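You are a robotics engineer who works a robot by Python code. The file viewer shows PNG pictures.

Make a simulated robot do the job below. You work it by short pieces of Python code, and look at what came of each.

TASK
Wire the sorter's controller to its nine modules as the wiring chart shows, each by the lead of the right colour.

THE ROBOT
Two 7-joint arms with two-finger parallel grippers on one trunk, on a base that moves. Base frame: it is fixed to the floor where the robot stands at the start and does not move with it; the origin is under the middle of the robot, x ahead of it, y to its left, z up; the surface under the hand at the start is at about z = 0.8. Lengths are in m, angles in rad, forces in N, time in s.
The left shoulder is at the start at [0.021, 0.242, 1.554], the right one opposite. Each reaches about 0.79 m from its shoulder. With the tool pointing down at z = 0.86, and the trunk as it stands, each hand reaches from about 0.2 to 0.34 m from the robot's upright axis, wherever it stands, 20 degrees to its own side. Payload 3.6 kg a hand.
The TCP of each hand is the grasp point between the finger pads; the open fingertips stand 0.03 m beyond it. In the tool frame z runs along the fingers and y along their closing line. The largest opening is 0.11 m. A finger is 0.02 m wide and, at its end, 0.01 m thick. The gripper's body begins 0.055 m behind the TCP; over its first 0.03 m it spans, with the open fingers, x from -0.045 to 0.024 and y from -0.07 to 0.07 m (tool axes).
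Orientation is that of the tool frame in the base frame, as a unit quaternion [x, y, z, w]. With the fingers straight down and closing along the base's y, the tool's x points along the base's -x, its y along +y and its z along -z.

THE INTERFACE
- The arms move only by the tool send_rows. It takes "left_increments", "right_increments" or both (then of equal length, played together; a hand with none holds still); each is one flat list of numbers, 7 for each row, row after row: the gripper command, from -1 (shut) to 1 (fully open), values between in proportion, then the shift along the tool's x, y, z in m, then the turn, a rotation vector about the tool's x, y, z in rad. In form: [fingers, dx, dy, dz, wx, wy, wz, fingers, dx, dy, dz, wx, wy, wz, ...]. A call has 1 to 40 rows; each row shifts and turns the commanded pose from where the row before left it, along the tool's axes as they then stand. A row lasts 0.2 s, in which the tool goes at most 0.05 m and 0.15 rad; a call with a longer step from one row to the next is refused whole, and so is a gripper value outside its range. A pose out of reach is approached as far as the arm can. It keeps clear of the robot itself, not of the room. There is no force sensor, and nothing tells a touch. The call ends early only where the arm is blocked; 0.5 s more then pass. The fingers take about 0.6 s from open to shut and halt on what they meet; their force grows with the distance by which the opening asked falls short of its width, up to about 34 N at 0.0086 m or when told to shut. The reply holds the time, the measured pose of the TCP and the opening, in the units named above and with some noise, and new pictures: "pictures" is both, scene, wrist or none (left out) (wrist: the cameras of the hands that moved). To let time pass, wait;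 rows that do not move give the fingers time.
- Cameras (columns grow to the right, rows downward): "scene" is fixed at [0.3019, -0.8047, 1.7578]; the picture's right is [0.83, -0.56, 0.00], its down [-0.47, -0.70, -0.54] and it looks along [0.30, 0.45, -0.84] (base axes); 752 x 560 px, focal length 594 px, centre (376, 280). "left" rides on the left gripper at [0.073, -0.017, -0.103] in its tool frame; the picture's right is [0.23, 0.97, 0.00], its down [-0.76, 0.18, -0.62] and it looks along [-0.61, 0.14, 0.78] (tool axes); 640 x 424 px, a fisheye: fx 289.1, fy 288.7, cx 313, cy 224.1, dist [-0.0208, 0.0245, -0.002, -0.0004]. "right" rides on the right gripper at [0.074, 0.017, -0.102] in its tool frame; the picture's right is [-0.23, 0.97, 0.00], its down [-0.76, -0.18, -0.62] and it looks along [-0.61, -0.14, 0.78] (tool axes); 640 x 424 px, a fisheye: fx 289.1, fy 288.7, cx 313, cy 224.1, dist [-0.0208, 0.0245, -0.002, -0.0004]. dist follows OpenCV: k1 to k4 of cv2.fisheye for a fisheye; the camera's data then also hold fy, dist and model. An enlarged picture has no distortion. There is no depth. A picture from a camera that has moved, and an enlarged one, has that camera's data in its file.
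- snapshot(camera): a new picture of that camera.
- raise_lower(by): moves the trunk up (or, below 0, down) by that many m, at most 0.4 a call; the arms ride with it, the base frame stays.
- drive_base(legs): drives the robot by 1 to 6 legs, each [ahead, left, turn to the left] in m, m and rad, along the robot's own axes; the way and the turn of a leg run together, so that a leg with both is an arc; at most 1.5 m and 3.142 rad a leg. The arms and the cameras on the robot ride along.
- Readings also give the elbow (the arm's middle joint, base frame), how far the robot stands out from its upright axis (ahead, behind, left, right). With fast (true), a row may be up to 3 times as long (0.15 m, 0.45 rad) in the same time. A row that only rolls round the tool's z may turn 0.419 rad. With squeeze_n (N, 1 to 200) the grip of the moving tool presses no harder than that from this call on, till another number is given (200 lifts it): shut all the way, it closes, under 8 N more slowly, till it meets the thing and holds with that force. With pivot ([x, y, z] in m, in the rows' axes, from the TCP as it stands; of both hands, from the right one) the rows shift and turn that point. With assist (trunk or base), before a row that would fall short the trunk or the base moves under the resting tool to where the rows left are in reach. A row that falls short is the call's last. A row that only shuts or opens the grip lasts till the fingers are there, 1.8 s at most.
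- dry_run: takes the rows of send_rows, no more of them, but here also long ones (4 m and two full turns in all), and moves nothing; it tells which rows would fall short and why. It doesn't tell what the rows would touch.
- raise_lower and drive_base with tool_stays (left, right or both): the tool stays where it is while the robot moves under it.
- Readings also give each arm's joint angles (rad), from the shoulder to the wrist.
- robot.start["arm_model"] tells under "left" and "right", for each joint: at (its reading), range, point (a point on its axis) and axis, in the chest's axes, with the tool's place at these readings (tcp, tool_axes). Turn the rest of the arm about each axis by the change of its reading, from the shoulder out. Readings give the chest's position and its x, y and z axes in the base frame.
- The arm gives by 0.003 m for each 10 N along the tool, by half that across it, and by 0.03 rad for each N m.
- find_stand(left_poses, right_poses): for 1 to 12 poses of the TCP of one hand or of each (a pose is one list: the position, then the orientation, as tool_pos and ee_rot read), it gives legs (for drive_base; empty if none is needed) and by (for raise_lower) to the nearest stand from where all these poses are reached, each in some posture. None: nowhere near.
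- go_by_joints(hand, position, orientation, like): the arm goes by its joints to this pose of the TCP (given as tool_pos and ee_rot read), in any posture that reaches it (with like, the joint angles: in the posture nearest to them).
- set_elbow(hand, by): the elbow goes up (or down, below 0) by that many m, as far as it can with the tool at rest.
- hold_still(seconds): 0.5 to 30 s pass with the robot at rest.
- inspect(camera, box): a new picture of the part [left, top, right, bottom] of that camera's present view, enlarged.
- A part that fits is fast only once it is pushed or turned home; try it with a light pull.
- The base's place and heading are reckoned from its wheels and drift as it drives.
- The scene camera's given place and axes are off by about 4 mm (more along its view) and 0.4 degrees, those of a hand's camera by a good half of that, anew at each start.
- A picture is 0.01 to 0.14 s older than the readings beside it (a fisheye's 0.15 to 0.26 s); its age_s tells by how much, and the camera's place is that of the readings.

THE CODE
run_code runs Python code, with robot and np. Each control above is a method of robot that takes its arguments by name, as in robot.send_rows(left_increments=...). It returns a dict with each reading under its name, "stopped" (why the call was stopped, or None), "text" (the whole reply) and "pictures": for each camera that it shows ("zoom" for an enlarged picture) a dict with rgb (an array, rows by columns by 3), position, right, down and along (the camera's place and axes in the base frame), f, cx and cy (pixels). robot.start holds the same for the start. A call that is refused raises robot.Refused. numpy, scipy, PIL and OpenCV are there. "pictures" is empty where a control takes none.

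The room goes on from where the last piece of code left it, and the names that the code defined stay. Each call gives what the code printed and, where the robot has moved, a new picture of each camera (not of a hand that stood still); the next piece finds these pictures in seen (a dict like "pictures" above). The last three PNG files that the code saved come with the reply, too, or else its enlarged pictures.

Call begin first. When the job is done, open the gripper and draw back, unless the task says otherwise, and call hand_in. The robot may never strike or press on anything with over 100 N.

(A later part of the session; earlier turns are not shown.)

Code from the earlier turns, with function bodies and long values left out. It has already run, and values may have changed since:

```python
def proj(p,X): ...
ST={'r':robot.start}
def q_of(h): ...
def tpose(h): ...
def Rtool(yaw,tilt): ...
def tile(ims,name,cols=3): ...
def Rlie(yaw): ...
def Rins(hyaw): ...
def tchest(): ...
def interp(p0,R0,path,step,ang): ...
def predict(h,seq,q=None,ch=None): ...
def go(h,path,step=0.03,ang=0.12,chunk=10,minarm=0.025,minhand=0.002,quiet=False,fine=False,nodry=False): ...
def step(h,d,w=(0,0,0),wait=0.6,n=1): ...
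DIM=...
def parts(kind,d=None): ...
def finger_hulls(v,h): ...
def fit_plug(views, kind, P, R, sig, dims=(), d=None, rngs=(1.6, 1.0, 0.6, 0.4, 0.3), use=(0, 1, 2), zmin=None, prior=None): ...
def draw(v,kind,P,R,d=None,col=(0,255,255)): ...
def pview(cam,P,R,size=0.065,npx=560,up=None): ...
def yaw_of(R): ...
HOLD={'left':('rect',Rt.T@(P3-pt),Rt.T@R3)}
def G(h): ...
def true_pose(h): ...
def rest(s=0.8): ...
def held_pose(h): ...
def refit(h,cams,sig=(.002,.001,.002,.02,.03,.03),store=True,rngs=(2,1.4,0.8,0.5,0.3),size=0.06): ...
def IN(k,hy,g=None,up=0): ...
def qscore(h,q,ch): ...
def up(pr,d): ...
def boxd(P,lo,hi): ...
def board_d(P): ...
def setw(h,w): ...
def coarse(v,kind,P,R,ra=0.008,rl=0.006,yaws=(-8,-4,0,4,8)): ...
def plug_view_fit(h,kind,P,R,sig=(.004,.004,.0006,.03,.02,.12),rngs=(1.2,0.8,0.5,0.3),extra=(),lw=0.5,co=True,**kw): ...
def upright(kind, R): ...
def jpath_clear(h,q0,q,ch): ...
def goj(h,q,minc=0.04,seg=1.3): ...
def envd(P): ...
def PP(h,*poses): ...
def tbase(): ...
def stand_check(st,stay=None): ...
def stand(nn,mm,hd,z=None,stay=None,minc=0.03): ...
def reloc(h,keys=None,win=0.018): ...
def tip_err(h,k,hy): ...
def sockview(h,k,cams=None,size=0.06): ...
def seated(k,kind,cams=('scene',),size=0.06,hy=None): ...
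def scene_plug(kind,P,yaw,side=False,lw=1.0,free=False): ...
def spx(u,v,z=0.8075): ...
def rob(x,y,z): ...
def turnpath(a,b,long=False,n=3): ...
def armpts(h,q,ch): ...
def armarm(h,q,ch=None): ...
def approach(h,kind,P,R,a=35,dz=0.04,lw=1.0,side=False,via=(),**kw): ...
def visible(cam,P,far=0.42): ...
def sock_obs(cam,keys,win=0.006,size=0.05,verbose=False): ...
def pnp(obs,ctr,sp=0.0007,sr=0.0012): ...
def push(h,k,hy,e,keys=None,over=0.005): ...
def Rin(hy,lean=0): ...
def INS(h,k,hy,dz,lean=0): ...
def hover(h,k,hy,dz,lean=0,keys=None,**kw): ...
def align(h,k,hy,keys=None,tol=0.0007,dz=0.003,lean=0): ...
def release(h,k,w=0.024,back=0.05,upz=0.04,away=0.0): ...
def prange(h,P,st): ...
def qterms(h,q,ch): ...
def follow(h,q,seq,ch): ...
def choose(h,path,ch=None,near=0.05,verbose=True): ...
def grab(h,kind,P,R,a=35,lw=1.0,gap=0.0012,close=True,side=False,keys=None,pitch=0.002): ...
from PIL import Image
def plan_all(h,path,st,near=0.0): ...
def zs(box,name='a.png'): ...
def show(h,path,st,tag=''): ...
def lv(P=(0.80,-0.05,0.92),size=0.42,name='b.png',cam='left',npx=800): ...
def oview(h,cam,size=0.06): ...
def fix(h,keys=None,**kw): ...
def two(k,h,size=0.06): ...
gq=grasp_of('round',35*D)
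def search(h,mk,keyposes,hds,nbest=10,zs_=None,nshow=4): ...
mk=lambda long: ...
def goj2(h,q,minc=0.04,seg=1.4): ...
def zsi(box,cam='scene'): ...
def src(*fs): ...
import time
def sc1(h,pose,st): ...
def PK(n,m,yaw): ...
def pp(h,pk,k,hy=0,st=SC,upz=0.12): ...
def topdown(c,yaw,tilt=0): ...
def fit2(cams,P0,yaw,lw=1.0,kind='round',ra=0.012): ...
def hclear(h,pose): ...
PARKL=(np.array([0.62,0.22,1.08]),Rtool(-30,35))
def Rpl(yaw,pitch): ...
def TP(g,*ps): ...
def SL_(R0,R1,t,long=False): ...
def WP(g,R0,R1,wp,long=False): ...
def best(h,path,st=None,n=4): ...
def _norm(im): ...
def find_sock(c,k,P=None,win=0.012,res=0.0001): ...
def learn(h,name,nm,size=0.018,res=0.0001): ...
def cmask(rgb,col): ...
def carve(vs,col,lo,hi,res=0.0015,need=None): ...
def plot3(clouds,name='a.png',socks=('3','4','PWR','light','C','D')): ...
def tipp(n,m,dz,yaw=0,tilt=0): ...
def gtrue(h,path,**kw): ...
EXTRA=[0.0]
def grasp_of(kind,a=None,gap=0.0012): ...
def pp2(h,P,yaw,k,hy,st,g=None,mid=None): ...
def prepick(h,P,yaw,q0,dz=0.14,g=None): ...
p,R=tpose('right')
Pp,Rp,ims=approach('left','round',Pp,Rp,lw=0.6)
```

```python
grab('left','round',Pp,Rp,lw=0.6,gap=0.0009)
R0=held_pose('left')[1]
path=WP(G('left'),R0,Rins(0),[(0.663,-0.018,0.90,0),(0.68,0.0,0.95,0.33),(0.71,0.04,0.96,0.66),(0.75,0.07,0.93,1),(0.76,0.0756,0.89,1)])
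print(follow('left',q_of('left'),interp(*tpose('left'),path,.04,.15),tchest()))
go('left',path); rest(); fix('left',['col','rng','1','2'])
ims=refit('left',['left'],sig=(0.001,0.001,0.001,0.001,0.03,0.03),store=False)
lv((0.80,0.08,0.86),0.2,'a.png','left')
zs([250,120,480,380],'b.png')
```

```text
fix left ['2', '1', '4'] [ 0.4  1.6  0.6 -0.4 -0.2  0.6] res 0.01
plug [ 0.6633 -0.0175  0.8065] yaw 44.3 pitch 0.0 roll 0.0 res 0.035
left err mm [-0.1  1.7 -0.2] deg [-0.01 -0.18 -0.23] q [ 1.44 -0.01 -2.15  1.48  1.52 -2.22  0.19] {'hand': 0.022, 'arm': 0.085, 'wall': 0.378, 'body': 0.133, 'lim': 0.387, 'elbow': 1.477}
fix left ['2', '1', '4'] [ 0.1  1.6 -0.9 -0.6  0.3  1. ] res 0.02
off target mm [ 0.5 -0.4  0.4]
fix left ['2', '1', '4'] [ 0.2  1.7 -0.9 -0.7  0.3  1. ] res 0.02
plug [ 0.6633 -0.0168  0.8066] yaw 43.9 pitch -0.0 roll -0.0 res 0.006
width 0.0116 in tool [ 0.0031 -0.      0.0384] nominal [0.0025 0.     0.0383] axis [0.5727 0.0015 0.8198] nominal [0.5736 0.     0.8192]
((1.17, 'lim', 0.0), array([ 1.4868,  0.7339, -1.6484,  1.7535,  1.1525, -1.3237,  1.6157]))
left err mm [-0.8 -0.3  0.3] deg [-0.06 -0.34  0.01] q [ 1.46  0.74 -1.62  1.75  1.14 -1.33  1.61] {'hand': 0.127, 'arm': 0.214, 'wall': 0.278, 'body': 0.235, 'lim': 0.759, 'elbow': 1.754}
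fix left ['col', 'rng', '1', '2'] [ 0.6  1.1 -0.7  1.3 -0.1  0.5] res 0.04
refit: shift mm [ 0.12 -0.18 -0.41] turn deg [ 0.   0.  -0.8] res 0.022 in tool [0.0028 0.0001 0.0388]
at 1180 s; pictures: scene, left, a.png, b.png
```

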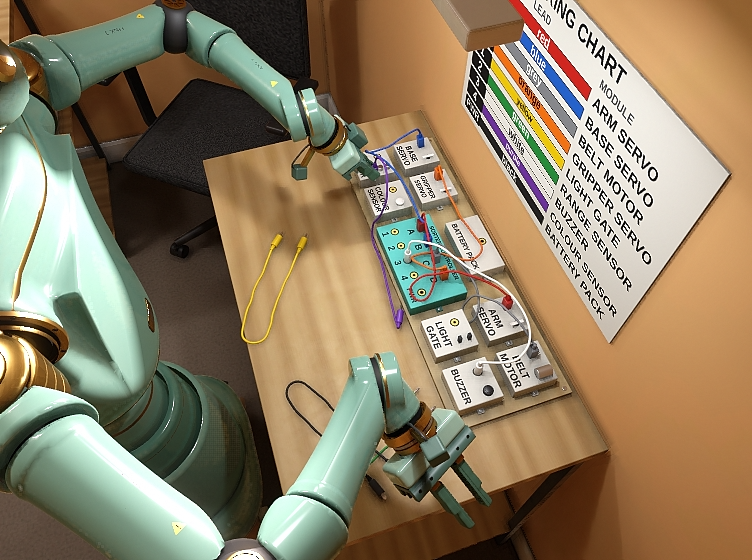

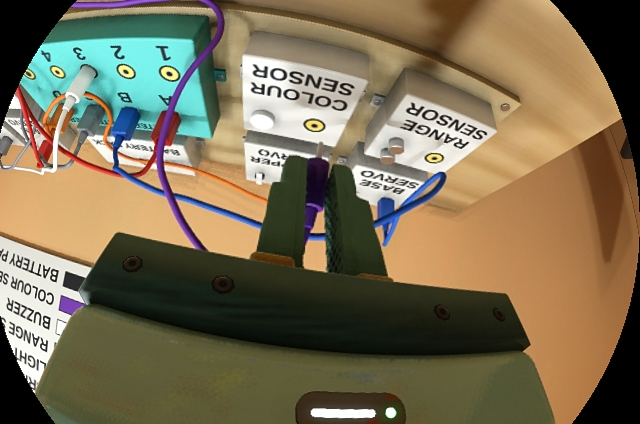

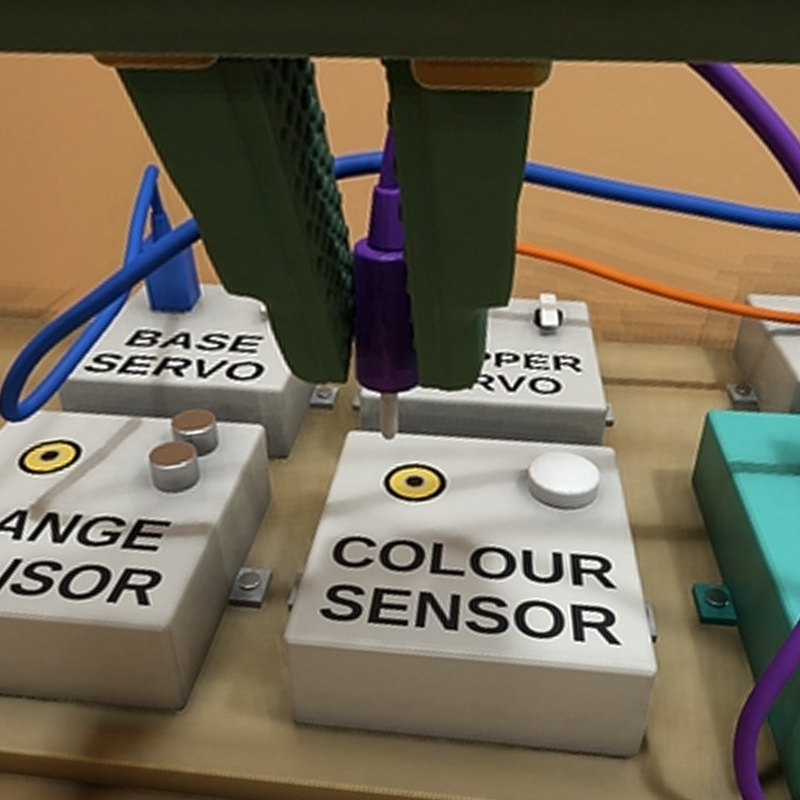

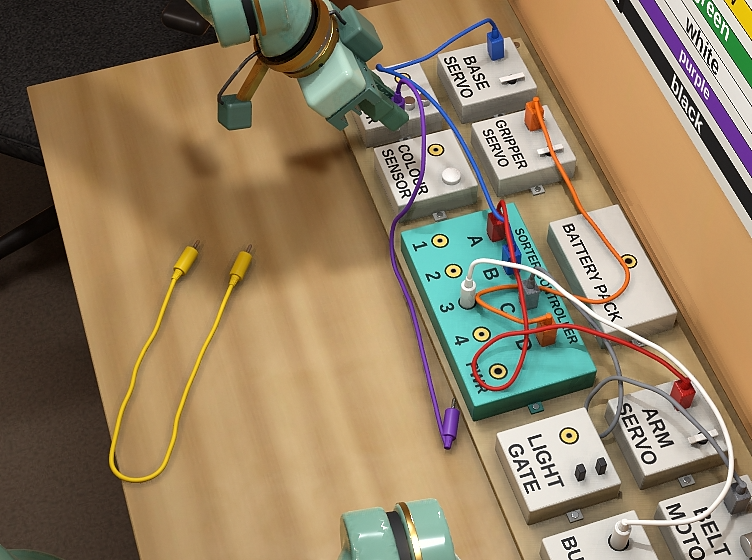

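```python
fix('left',['col','rng','1','2'])
ims=[learn('left',k,p) for k,p in dict(c1=(0.7696,0.078),c2=(0.7696,0.040),c3=(0.7504,0.078),c4=(0.7504,0.04),r1=(0.7696,0.172),r2=(0.7504,0.142),r3=(0.7504,0.18),r4=(0.7696,0.145)).items()]
Image.fromarray(np.hstack(ims)).save('b.png')
refit('left',['left'],sig=(0.0005,0.001,0.0005,0.001,0.01,0.03),store=True)
KC=['rng','1','c1','c2','c4','r2']
e=hover('left','col',0,0.010,keys=KC+['col'])
e=align('left','col',0,KC+['col'],tol=0.0006)
tile(sockview('left','col',['left','scene'],size=0.04),'a.png')
```

```text
fix left ['col', 'rng', '1', '2'] [ 0.6  1.1 -0.7  1.3 -0.1  0.5] res 0.04
refit: shift mm [-0.04 -0.14 -0.15] turn deg [ 0.   0.  -0.8] res 0.02 in tool [0.0029 0.0001 0.0385]
fix left ['rng', '1', 'c1', 'c2', 'c4', 'r2'] [ 0.   0.9 -0.1  0.2  0.   0.2] res 0.02
tip off socket mm [ 0.78 -0.44  9.15] tilt/turn deg [-0.  -0.1  0. ]
fix left ['rng', '1', 'c1', 'c2', 'c4', 'r2'] [ 0.5  0.7 -0.   1.5 -0.3 -0.7] res 0.02
tip off socket mm [-0.08  0.27  2.65] tilt/turn deg [-0. -0.  0.]
at 1183 s; pictures: scene, left, a.png
```

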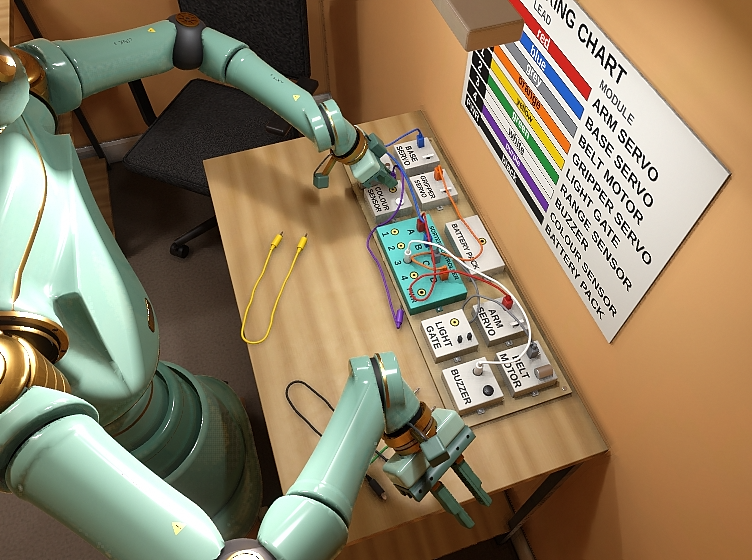

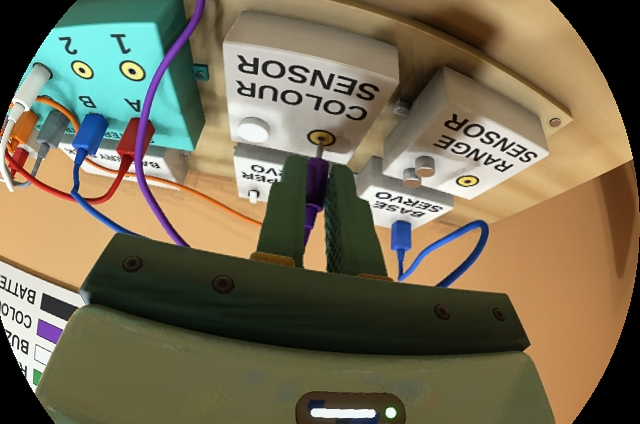

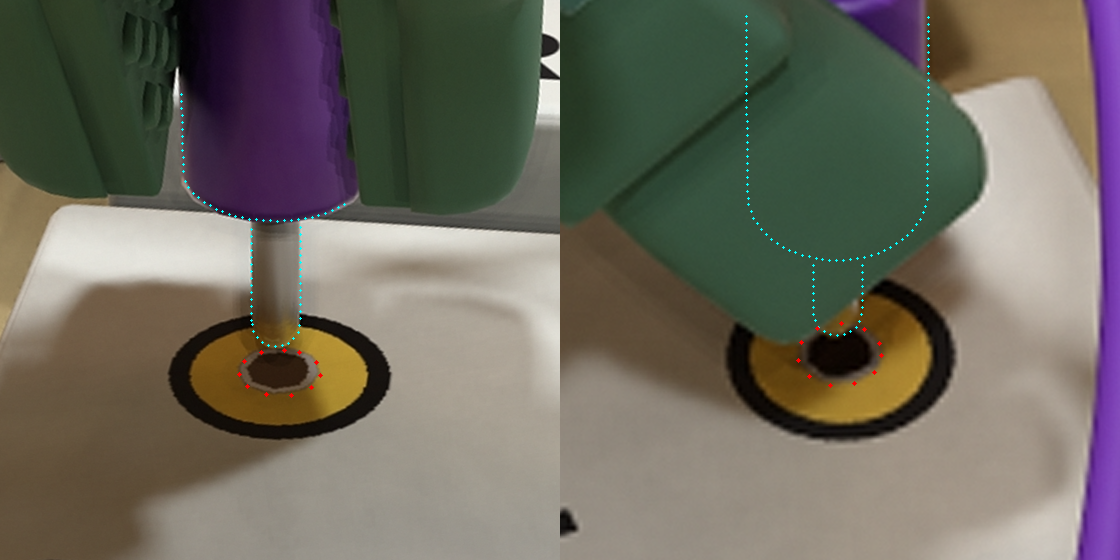

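```python
e=push('left','col',0,e,KC)
tile(sockview('left','col',['left','scene'],size=0.04),'a.png')
if e[2]<-0.0128:
    release('left','col',w=0.022,back=0.06,upz=0.05)
    zs([300,120,500,360],'b.png')
```

```text
fix left ['rng', '1', 'c1', 'c2', 'c4', 'r2'] [-0.6  1.4 -0.5  1.1  0.4 -0. ] res 0.03
  asked -4.5 tip off socket mm [ 0.29  0.12 -2.73] tilt/turn deg [-0.  -0.4  0. ]
fix left ['rng', '1', 'c1', 'c2', 'c4', 'r2'] [ 1.3  1.  -0.6  2.3 -0.2 -0.7] res 0.03
  asked -13.7 tip off socket mm [ 0.35  0.11 -9.23] tilt/turn deg [ 0.1 -0.7  0. ]
fix left ['rng', '1', 'c1', 'c2', 'c4', 'r2'] [ 0.8  0.5 -0.  -0.5 -0.  -0.8] res 0.02
  asked -18.7 tip off socket mm [  0.43   0.08 -14.15] tilt/turn deg [ 0.1 -0.7  0. ]
fix left ['rng', '1', 'c1', 'c2', 'c4', 'r2'] [ 0.8  1.5  0.   0.5  0.1 -0.4] res 0.02
  asked -11.7 tip off socket mm [  0.35   0.1  -14.1 ] tilt/turn deg [ 0.1 -0.1  0. ]
  after light pull: moved 0.05 mm
width 0.0214 [0.743  0.0756 0.9698]
at 1194 s; pictures: scene, left, a.png, b.png
```

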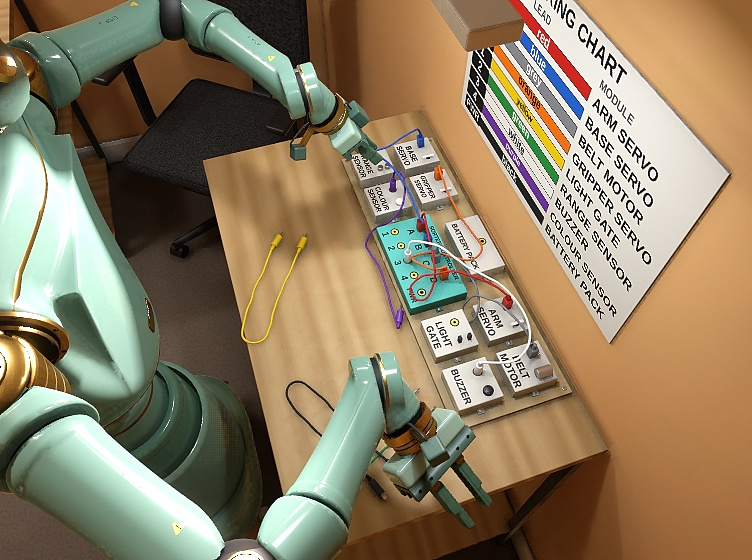

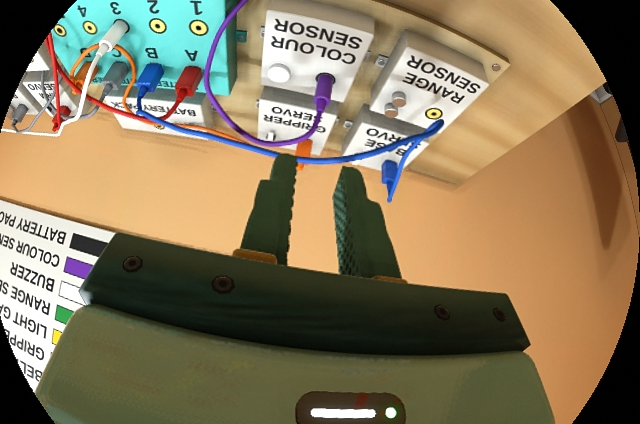

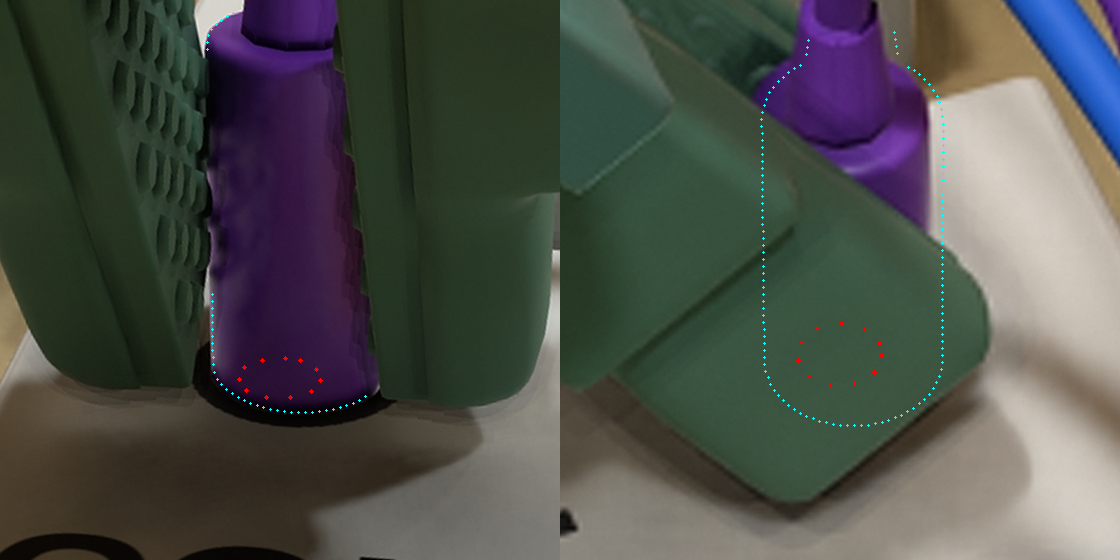

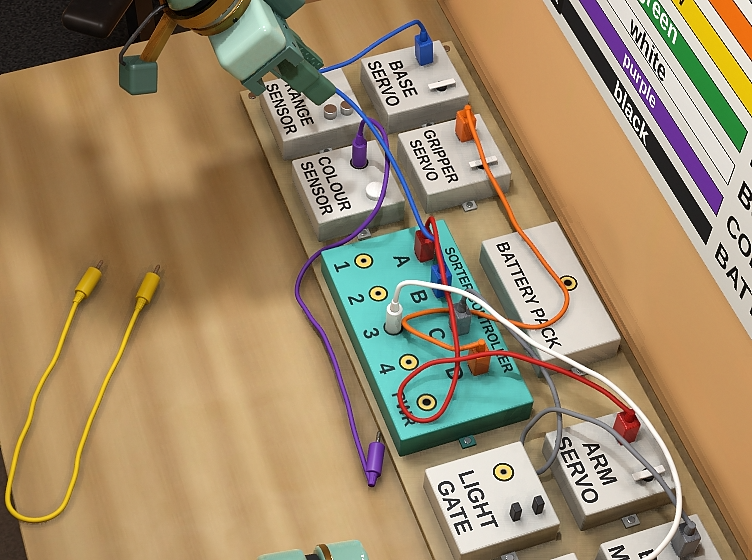

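```python
go('left',[PARKL],quiet=True)
print(DIM)
pk=PK(0.622,-0.469,-62)
go('right',[up(pk,0.12),up(pk,0.05)]); rest()
v=lv((0.61,-0.47,0.806),0.11,'a.png','right')
v2=lv((0.61,-0.47,0.806),0.11,'b.png','scene')
```

```text
{'rect': {'L': 0.0256, 'W': 0.013, 'H': 0.015, 'l': 0.0128, 'w': 0.0119, 'h': 0.0078, 'c': 0.0016, 'sl': 0.01, 'r1': 0.0039, 'r2': 0.0028}, 'round': {'L': 0.0264, 'W': 0.0128, 'H': 0.0128, 'l': 0.0137, 'w': 0.0035, 'h': 0.0035, 'c': 0.001, 'sl': 0.01, 'r1': 0.0039, 'r2': 0.0028}}
right err mm [-1.   1.1 -0.7] deg [-0.19 -0.18 -0.25] q [ 1.54  0.66 -2.12  1.94  1.52 -2.35  0.32] {'hand': 0.074, 'arm': 0.136, 'wall': 0.374, 'body': 0.213, 'lim': 0.449, 'elbow': 1.941}
at 1198 s; pictures: scene, right, left, a.png, b.png
```

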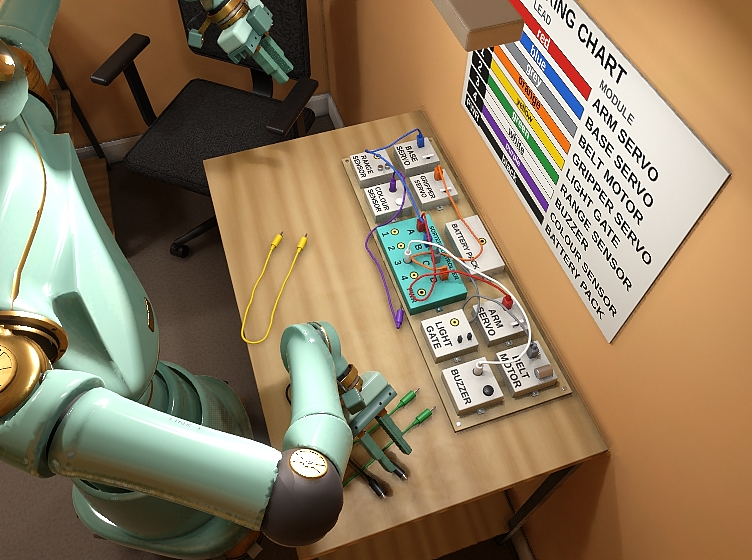

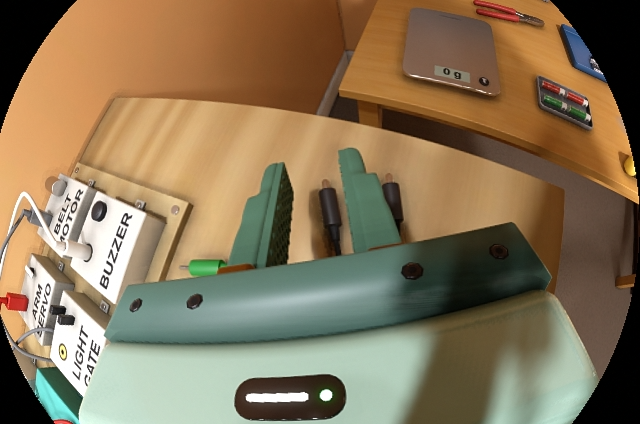

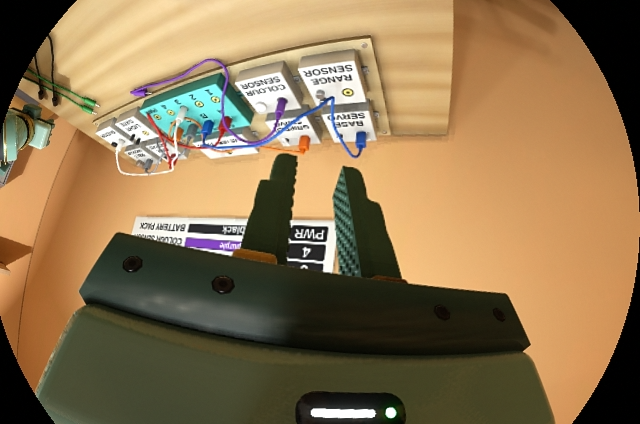

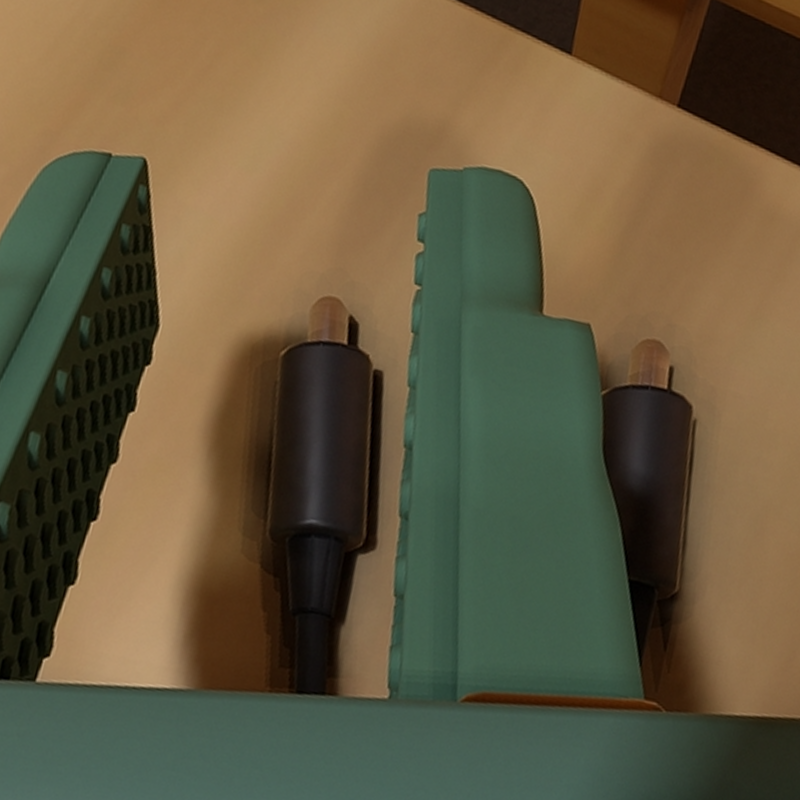

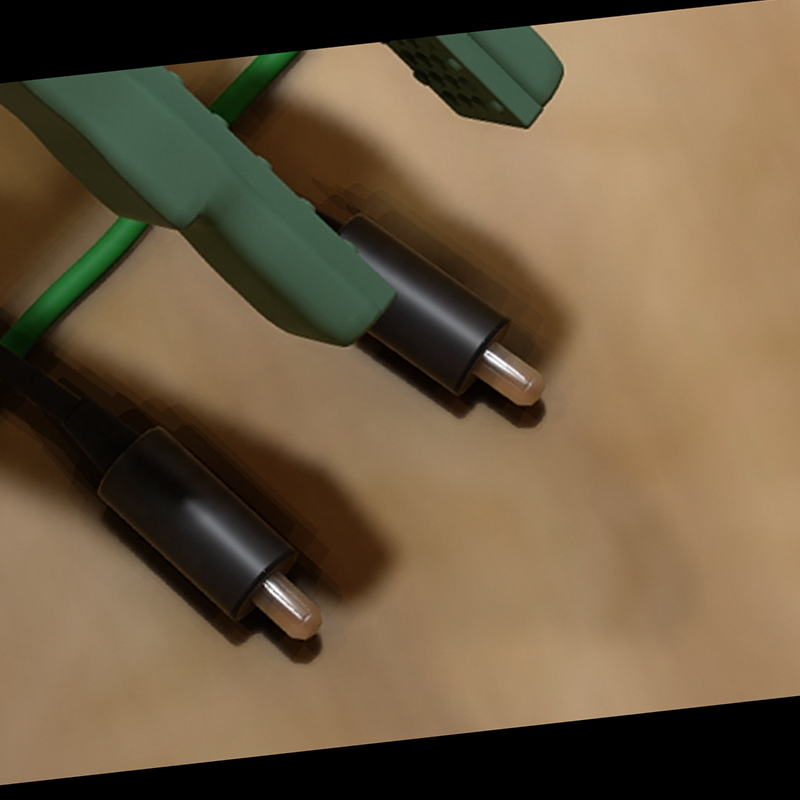

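```python
DROUND=dict(DIM['round']); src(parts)
DIM['round']=dict(DROUND,l=0.0095,w=0.0055,h=0.0055,c=0.0016)
fix('right',['buz','bu','er','ga','ht'])
P0=np.array([0.622,-0.469,0.8064]); R0=Rlie(-62)
vs=[pview(c,P0,R0,size=0.07) for c in ('right','scene')]
for v in vs: v['lw']=1.0
P_,R_=true_pose('right'); vs[1]['occ']=[proj(vs[1],f) for f in finger_hulls(dict(tool=(P_,R_),width=ST['r']['right_width']),'right')]
P1,R1=coarse(vs[0],'round',P0,R0)
Pk,Rk,dd,e=fit_plug(vs[:1],'round',P1,R1,(.004,.004,.0002,.01,.01,.12),dims=('L','W','l','w'),rngs=(2,1.2,0.8,0.5,0.3)); print(Pk,yaw_of(Rk),dd,e)
Pk2,Rk2,dd2,e=fit_plug(vs[1:],'round',P1,R1,(.004,.004,.0002,.01,.01,.12),dims=('W','l','w'),rngs=(2,1.2,0.8,0.5,0.3)); print(Pk2,yaw_of(Rk2),dd2,e)
tile([draw(vs[0],'round',Pk,Rk,dd),draw(vs[1],'round',Pk2,Rk2,dd2)],'a.png')
```

```text
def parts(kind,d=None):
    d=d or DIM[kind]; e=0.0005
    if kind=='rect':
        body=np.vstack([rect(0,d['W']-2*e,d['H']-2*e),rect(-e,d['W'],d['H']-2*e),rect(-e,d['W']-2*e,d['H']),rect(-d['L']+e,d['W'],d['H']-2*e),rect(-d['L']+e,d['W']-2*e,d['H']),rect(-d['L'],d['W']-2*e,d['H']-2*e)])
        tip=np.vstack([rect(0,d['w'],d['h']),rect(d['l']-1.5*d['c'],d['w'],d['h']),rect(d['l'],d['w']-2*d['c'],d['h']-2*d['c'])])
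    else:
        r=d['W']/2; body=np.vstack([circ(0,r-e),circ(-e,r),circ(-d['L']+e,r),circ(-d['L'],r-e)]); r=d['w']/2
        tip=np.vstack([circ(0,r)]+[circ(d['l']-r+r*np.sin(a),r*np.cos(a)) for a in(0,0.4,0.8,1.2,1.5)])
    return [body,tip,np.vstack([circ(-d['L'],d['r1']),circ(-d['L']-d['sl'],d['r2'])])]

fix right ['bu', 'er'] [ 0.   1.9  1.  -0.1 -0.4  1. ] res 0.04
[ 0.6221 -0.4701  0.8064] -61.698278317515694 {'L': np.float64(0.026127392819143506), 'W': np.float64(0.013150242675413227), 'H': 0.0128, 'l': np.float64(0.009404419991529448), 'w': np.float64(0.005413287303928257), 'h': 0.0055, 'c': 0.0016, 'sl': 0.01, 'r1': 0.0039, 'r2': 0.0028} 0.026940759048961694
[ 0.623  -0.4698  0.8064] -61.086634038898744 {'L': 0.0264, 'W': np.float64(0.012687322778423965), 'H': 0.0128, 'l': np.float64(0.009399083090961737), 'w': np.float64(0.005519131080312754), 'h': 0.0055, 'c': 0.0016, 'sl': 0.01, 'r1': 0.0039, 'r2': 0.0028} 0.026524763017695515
at 1198 s; pictures: a.png
```

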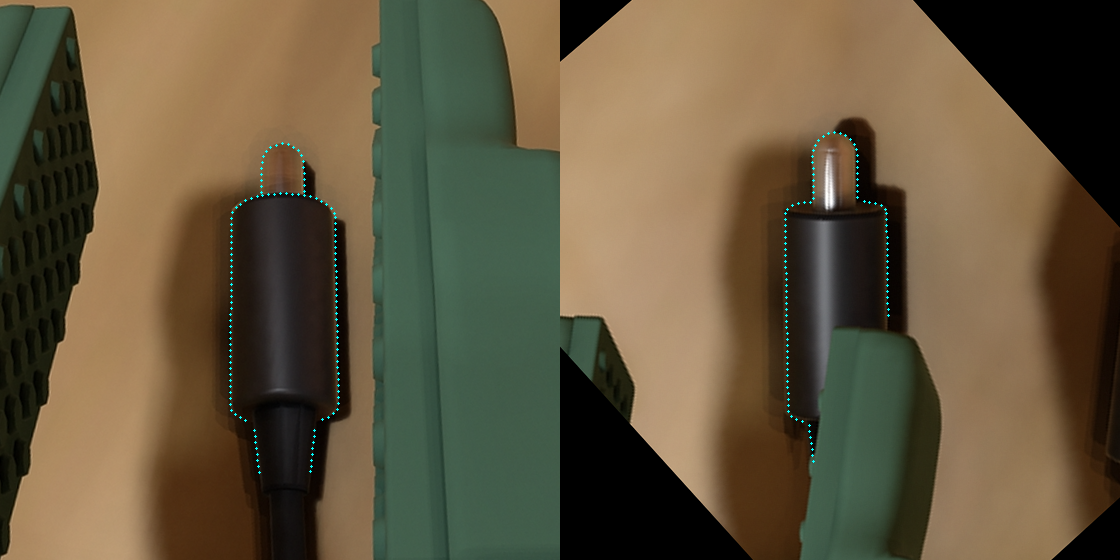

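```python
DBAR=dict(DROUND,l=0.0094,w=0.0055,h=0.0055,c=0.0016); DIM['round']=DBAR
EXTRA[0]=0.003
Pk,Rk,ims=approach('right','round',Pk,Rk,lw=1.0)
grab('right','round',Pk,Rk,lw=1.0,gap=0.0009,keys=['bu','er'])
EXTRA[0]=0
R0=held_pose('right')[1]
full_=WP(G('right'),R0,Rins(0),[(0.63,-0.485,0.83,0),(0.675,-0.555,0.87,0),(0.72,-0.61,0.97,0.2),(0.73,-0.60,1.13,0.6),(0.72,-0.45,1.15,1),(0.73,-0.25,1.0,1),(0.7642,-0.1776,0.90,1)])
print(follow('right',q_of('right'),interp(*tpose('right'),full_,.04,.15),tchest()))
go('right',full_[:2],step=0.015); rest()
zs([260,340,520,540],'a.png')
```

```text
right err mm [ 2.3 -0.9  0. ] deg [ 0.01 -0.09 -0.  ] q [ 1.52  0.66 -2.12  1.92  1.48 -2.33  0.3 ] {'hand': 0.066, 'arm': 0.128, 'wall': 0.375, 'body': 0.213, 'lim': 0.449, 'elbow': 1.925}
fix: no socket seen
plug [ 0.6222 -0.471   0.8064] yaw -61.4 pitch -0.7 roll 0.1 res 0.048
fix right ['bu', 'er'] [-0.8  2.   0.6  0.1 -0.2  0.8] res 0.03
plug [ 0.6225 -0.4705  0.8066] yaw -61.4 pitch -0.0 roll 0.0 res 0.052
right err mm [1.  0.9 0.5] deg [ 0.17  0.18 -0.1 ] q [ 1.42  0.62 -2.12  1.82  1.35 -2.23  0.25] {'hand': 0.025, 'arm': 0.088, 'wall': 0.375, 'body': 0.218, 'lim': 0.444, 'elbow': 1.817}
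fix right ['bu', 'er'] [-0.1  1.7  0.7 -0.3 -0.3  0.8] res 0.03
off target mm [-0.6 -0.6  0.2]
fix right ['bu', 'er'] [ 0.2  1.6 -0.2 -0.4  0.1  0.6] res 0.02
plug [ 0.6227 -0.4693  0.8066] yaw -61.8 pitch -0.0 roll -0.0 res 0.012
width 0.0115 in tool [ 0.0049 -0.0004  0.0402] nominal [0.0042 0.     0.0407] axis [0.5711 0.0052 0.8209] nominal [0.5736 0.     0.8192]
((1.28, 'lim', 0.0), array([ 1.66  ,  0.2906, -1.8625,  1.5381,  1.2779, -1.3542,  1.8737]))
right err mm [-0.5 -1.5 -3.3] deg [0.03 0.05 0.04] q [ 1.57  0.85 -2.07  1.8   1.19 -1.99 -0.15] {'hand': 0.085, 'arm': 0.147, 'wall': 0.325, 'body': 0.246, 'lim': 0.494, 'elbow': 1.801}
at 1209 s; pictures: scene, right, a.png
```

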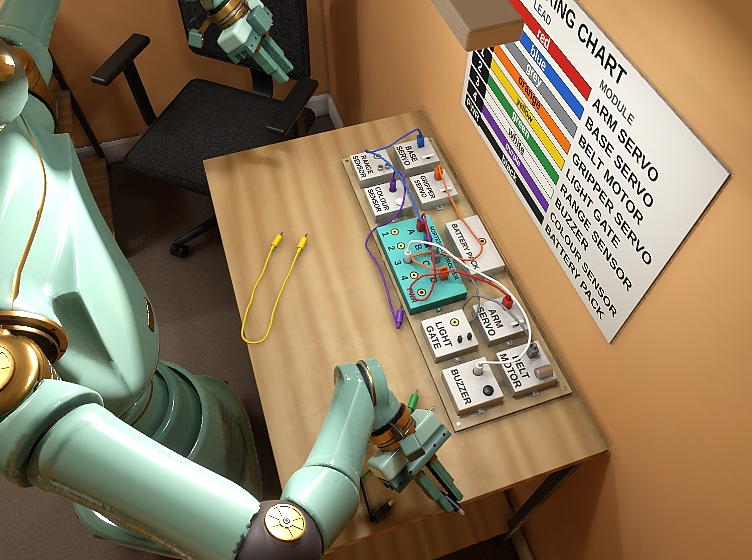

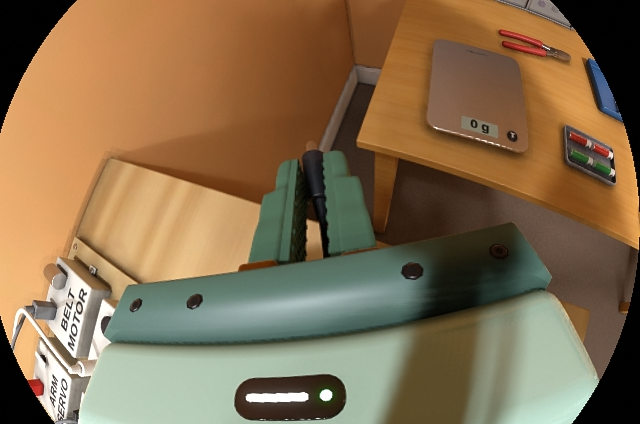

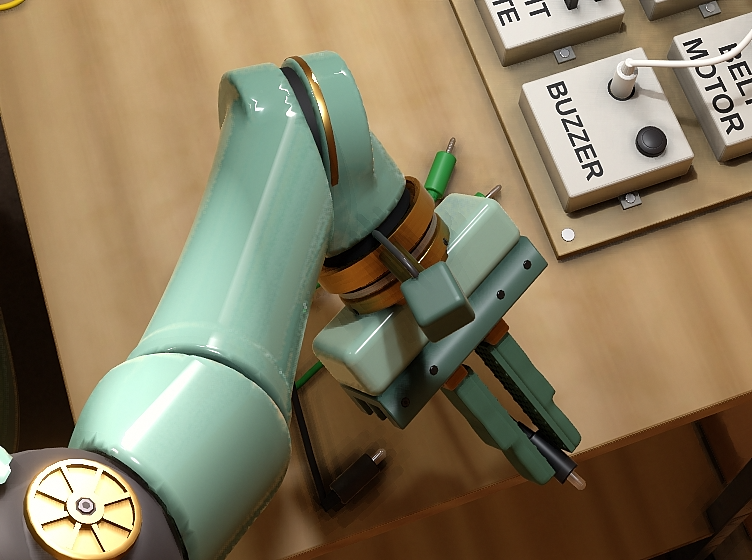

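```python
path=[(np.array([0.62,-0.08,1.0]),Rtool(-90,40))]
print(follow('left',q_of('left'),interp(*tpose('left'),path,.04,.15),tchest()))
go('left',path); rest()
lv((0.57,-0.43,0.81),0.36,'a.png','left')
```

```text
((1.03, 'lim', 0.0), array([ 1.4797,  0.6822, -1.4592,  1.8386,  2.0246, -1.1228, -0.2162]))
left err mm [-1.5  0.4 -1.4] deg [0.16 0.35 0.11] q [ 1.49  0.69 -1.46  1.85  2.03 -1.13 -0.21] {'hand': 0.188, 'arm': 0.193, 'wall': 0.29, 'body': 0.23, 'lim': 0.665, 'elbow': 1.848}
at 1213 s; pictures: scene, left, a.png
```

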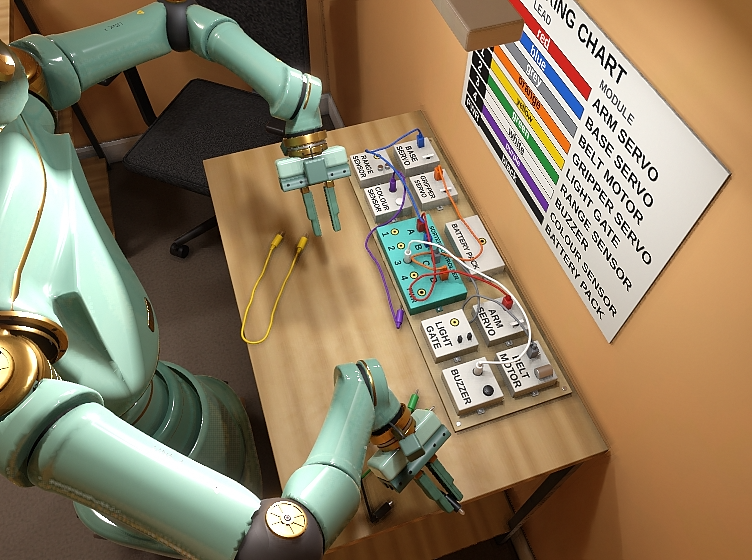

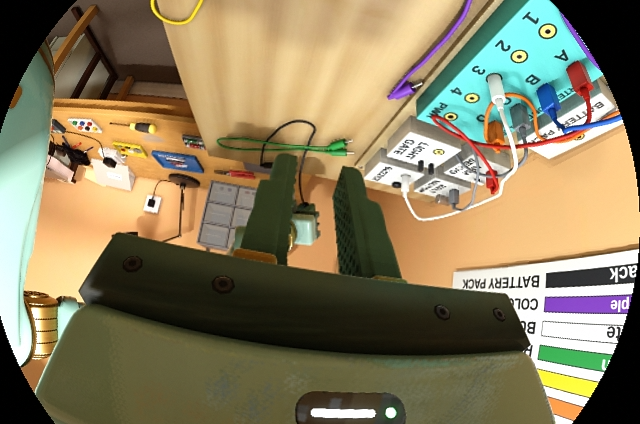

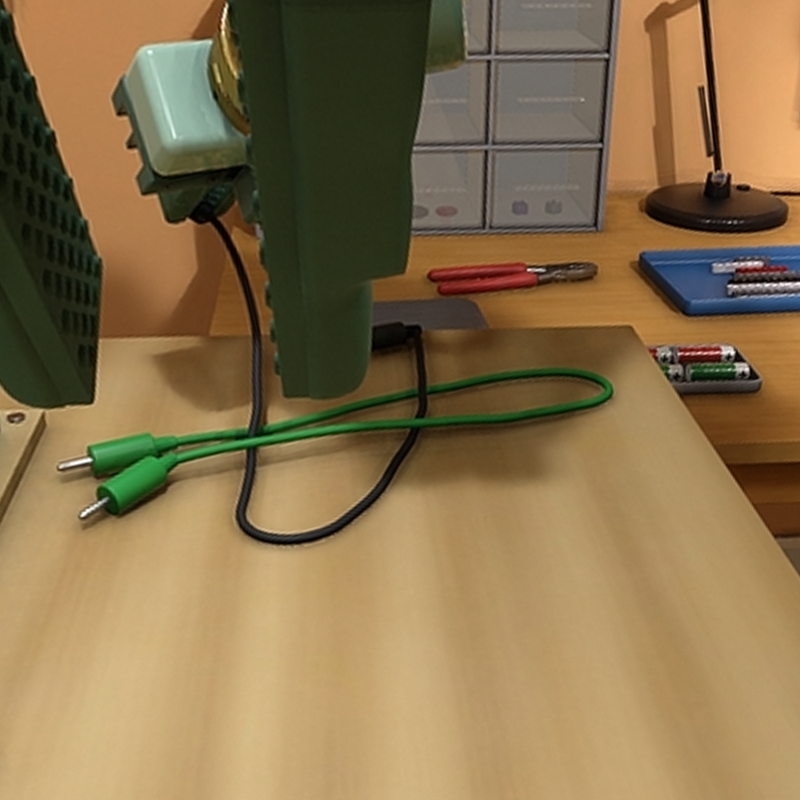

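```python
path=WP(G('right'),R0,Rins(0),[(0.70,-0.57,0.96,0.1)])
go('right',path,step=0.015); rest()
lv((0.60,-0.43,0.85),0.36,'a.png','left')
path=WP(G('right'),R0,Rins(0),[(0.72,-0.57,1.04,0.3)])
go('right',path,step=0.015); rest()
lv((0.60,-0.43,0.85),0.36,'b.png','left')
```

```text
right err mm [0.6 2.1 1.4] deg [ 0.06  0.16 -0.02] q [ 1.76  0.93 -1.94  1.81  1.42 -2.03 -0.18] {'hand': 0.171, 'arm': 0.242, 'wall': 0.286, 'body': 0.254, 'lim': 0.625, 'elbow': 1.81}
right err mm [ 1.8 -2.   1.2] deg [-0.05 -0.13  0.06] q [ 1.9   0.95 -1.79  1.67  1.71 -2.04 -0.03] {'hand': 0.204, 'arm': 0.22, 'wall': 0.251, 'body': 0.256, 'lim': 0.779, 'elbow': 1.67}
at 1219 s; pictures: scene, right, a.png, b.png
```

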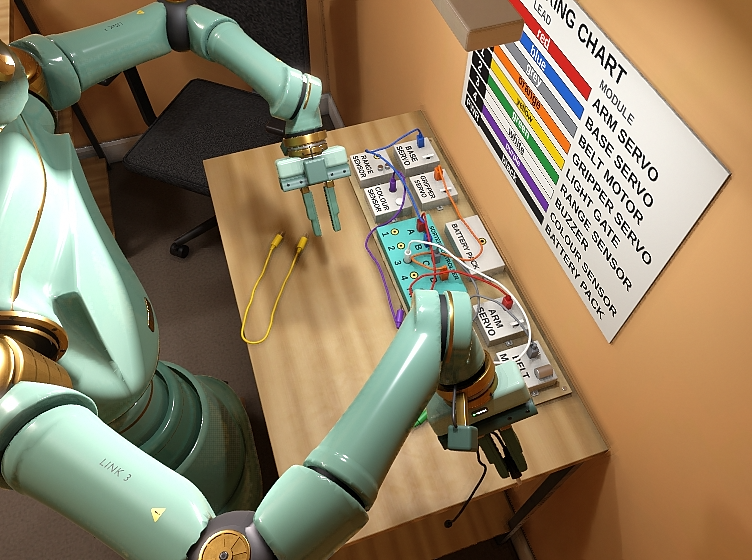

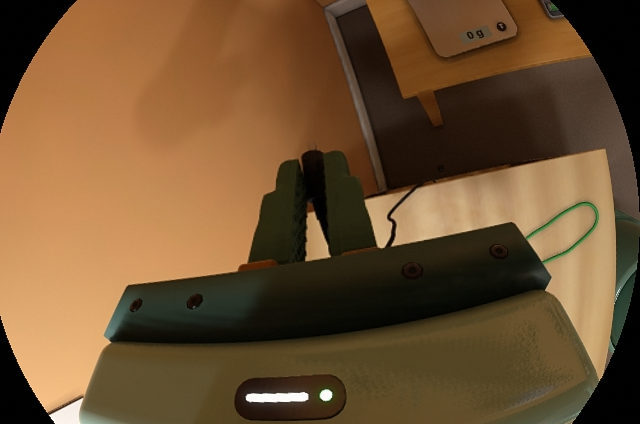

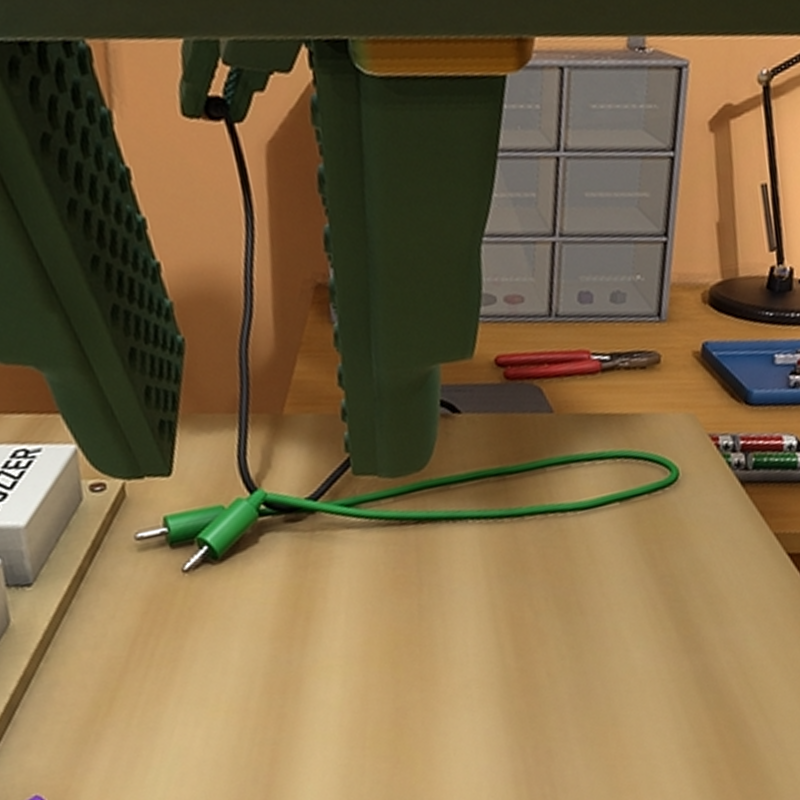

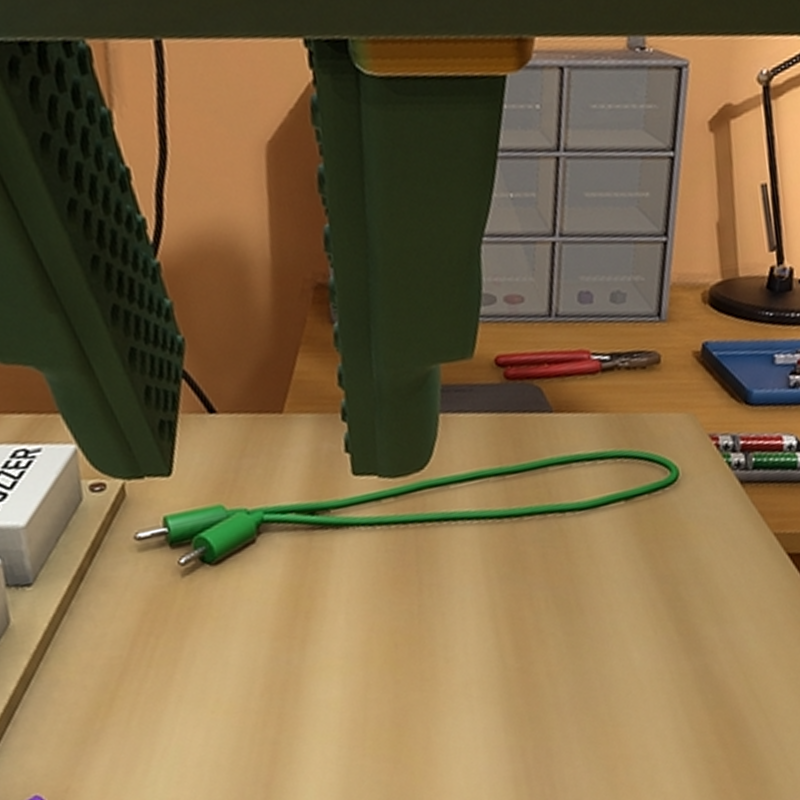

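```python
t0=time.time()
for st in [(0.148,-0.123,0,1.2),(0.148,-0.123,0,1.08),(0.205,-0.2,0,1.12)]:
    print(st,sc1('left',IN('batt',-55,gq),st))
S5=(0.205,-0.2,0,1.1)
for P,yaw in [((0.65,-0.06),40),((0.64,-0.2),0),((0.62,-0.3),-60)]: print(P,yaw); pp2('left',P,yaw,'batt',-55,S5,mid=(0.78,-0.1,1.05))
print(time.time()-t0)
```

```text
(0.148, -0.123, 0, 1.2) [-9.0, -9.0]
(0.148, -0.123, 0, 1.08) [-9.0, -9.0]
(0.205, -0.2, 0, 1.12) [1.51, 1.51]
(0.65, -0.06) 40
left
    batt
    -55
    (0.205, -0.2, 0, 1.1)
    (85, (0.74, 'lim', 0.13), [1.88, 0.03, -2.24, 2.11, 1.94, -2.41, 0.66])
    (-275, None)
(0.64, -0.2) 0
left
    batt
    -55
    (0.205, -0.2, 0, 1.1)
    (125, None)
    (-235, None)
(0.62, -0.3) -60
left
    batt
    -55
    (0.205, -0.2, 0, 1.1)
    (-175, (0.09, 'lim', 0.05), [2.06, 0.02, -2.44, 2.17, 2.72, 0.96, 1.98])
    (185, (0.51, 'lim', 0.19), [1.01, 0.44, -1.41, 2.17, 0.65, -1.13, -2.17])
4.137609004974365
at 1219 s; pictures: none, as the robot has not moved
```

```python
go('left',[(np.array([0.60,0.20,1.0]),Rtool(-80,60))],quiet=True)
path=WP(G('right'),R0,Rins(0),[(0.70,-0.57,1.14,0.65),(0.66,-0.57,1.26,1)])
more=PP('right',((0.65,-0.3,1.26),Rins(0)),((0.65,-0.06,1.25),Rins(10)))
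print(follow('right',q_of('right'),interp(*tpose('right'),path+more,.04,.15),tchest()),predict('right',interp(*tpose('right'),path+more,.04,.15)))
go('right',path,step=0.02); rest(1.5)
lv((0.68,-0.57,1.0),0.7,'a.png','left')
```

```text
((0.97, 'arm', 0.52), array([ 2.438 ,  0.0722, -1.6392,  1.4765,  2.2476, -1.7177,  1.7722])) (True, array([ 2.438 ,  0.0722, -1.6392,  1.4765,  2.2476, -1.7177,  1.7722]), {'hand': 0.058, 'arm': 0.058, 'wall': 0.254, 'body': 0.154, 'lim': 0.451, 'elbow': 1.477})
right err mm [-1.9 -0.3 -2.5] deg [ 0.49 -0.04 -0.1 ] q [ 2.42  1.25 -1.61  1.64  2.26 -1.99  1.05] {'hand': 0.089, 'arm': 0.089, 'wall': 0.378, 'body': 0.273, 'lim': 0.551, 'elbow': 1.644}
at 1229 s; pictures: scene, right, left, a.png
```

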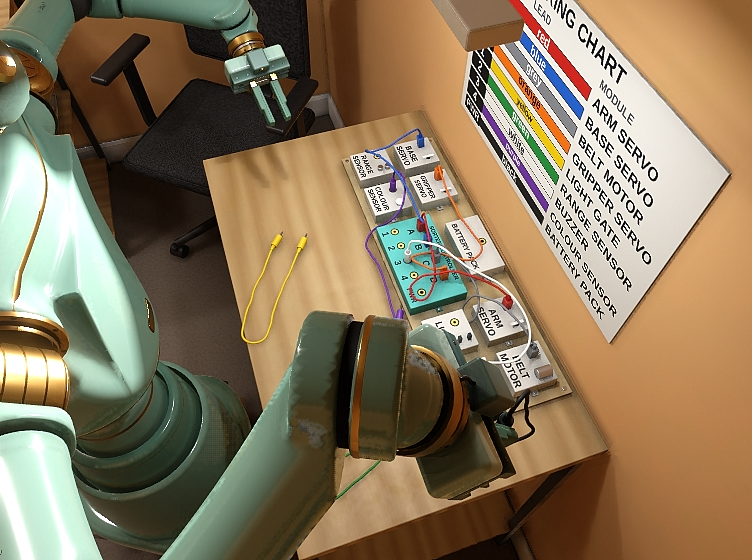

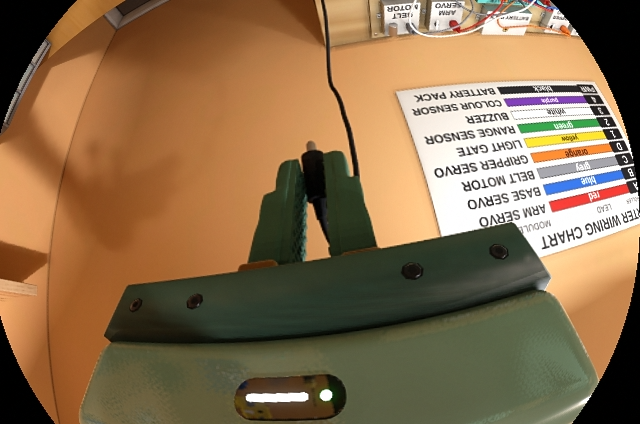

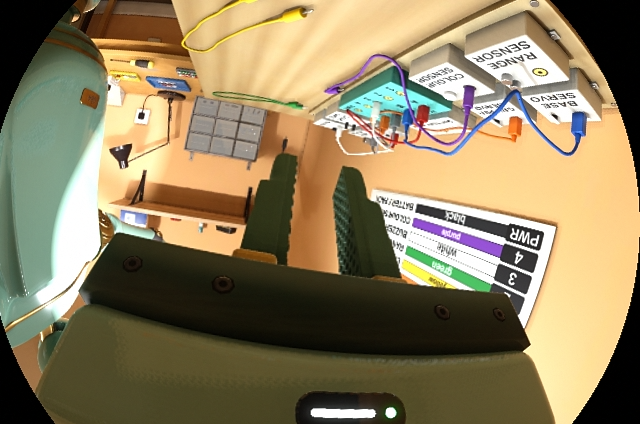

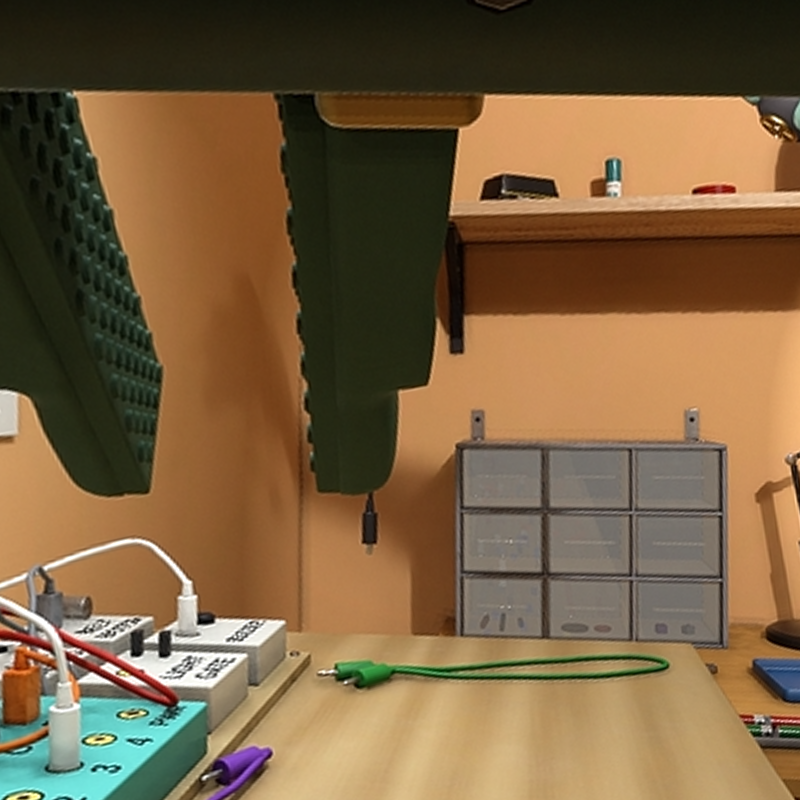

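```python
go('left',[(np.array([0.62,0.26,0.98]),Rtool(-75,50))],quiet=True)
path=PP('right',((0.64,-0.3,1.24),Rins(0)),((0.615,-0.06,1.23),Rins(15)))
lay=PP('right',((0.612,-0.065,1.185),Rins(15)),((0.58,-0.10,1.14),Rins(15)),((0.55,-0.15,1.08),Rins(15)),((0.60,-0.22,1.0),Rins(10)),((0.71,-0.19,0.93),Rins(0)))
print(follow('right',q_of('right'),interp(*tpose('right'),path+lay,.04,.15),tchest()),predict('right',interp(*tpose('right'),path+lay,.04,.15)))
go('right',path,step=0.02); rest(2.5)
lv((0.64,-0.06,0.88),0.4,'a.png','left')
```

```text
((0.41, 'lim', 0.74), array([ 1.8377,  0.3613, -1.9711,  1.834 ,  1.3525, -1.4182,  2.0896])) (True, array([ 1.8377,  0.3613, -1.9711,  1.834 ,  1.3525, -1.4182,  2.0896]), {'hand': 0.065, 'arm': 0.065, 'wall': 0.325, 'body': 0.047, 'lim': 0.142, 'elbow': 1.67})
right err mm [ 0.8 -1.2 -1.2] deg [-0.12 -0.39  0.22] q [ 2.42  0.14 -1.6   1.68  2.19 -1.68  1.82] {'hand': 0.107, 'arm': 0.107, 'wall': 0.419, 'body': 0.137, 'lim': 0.539, 'elbow': 1.684}
at 1241 s; pictures: scene, right, left, a.png
```

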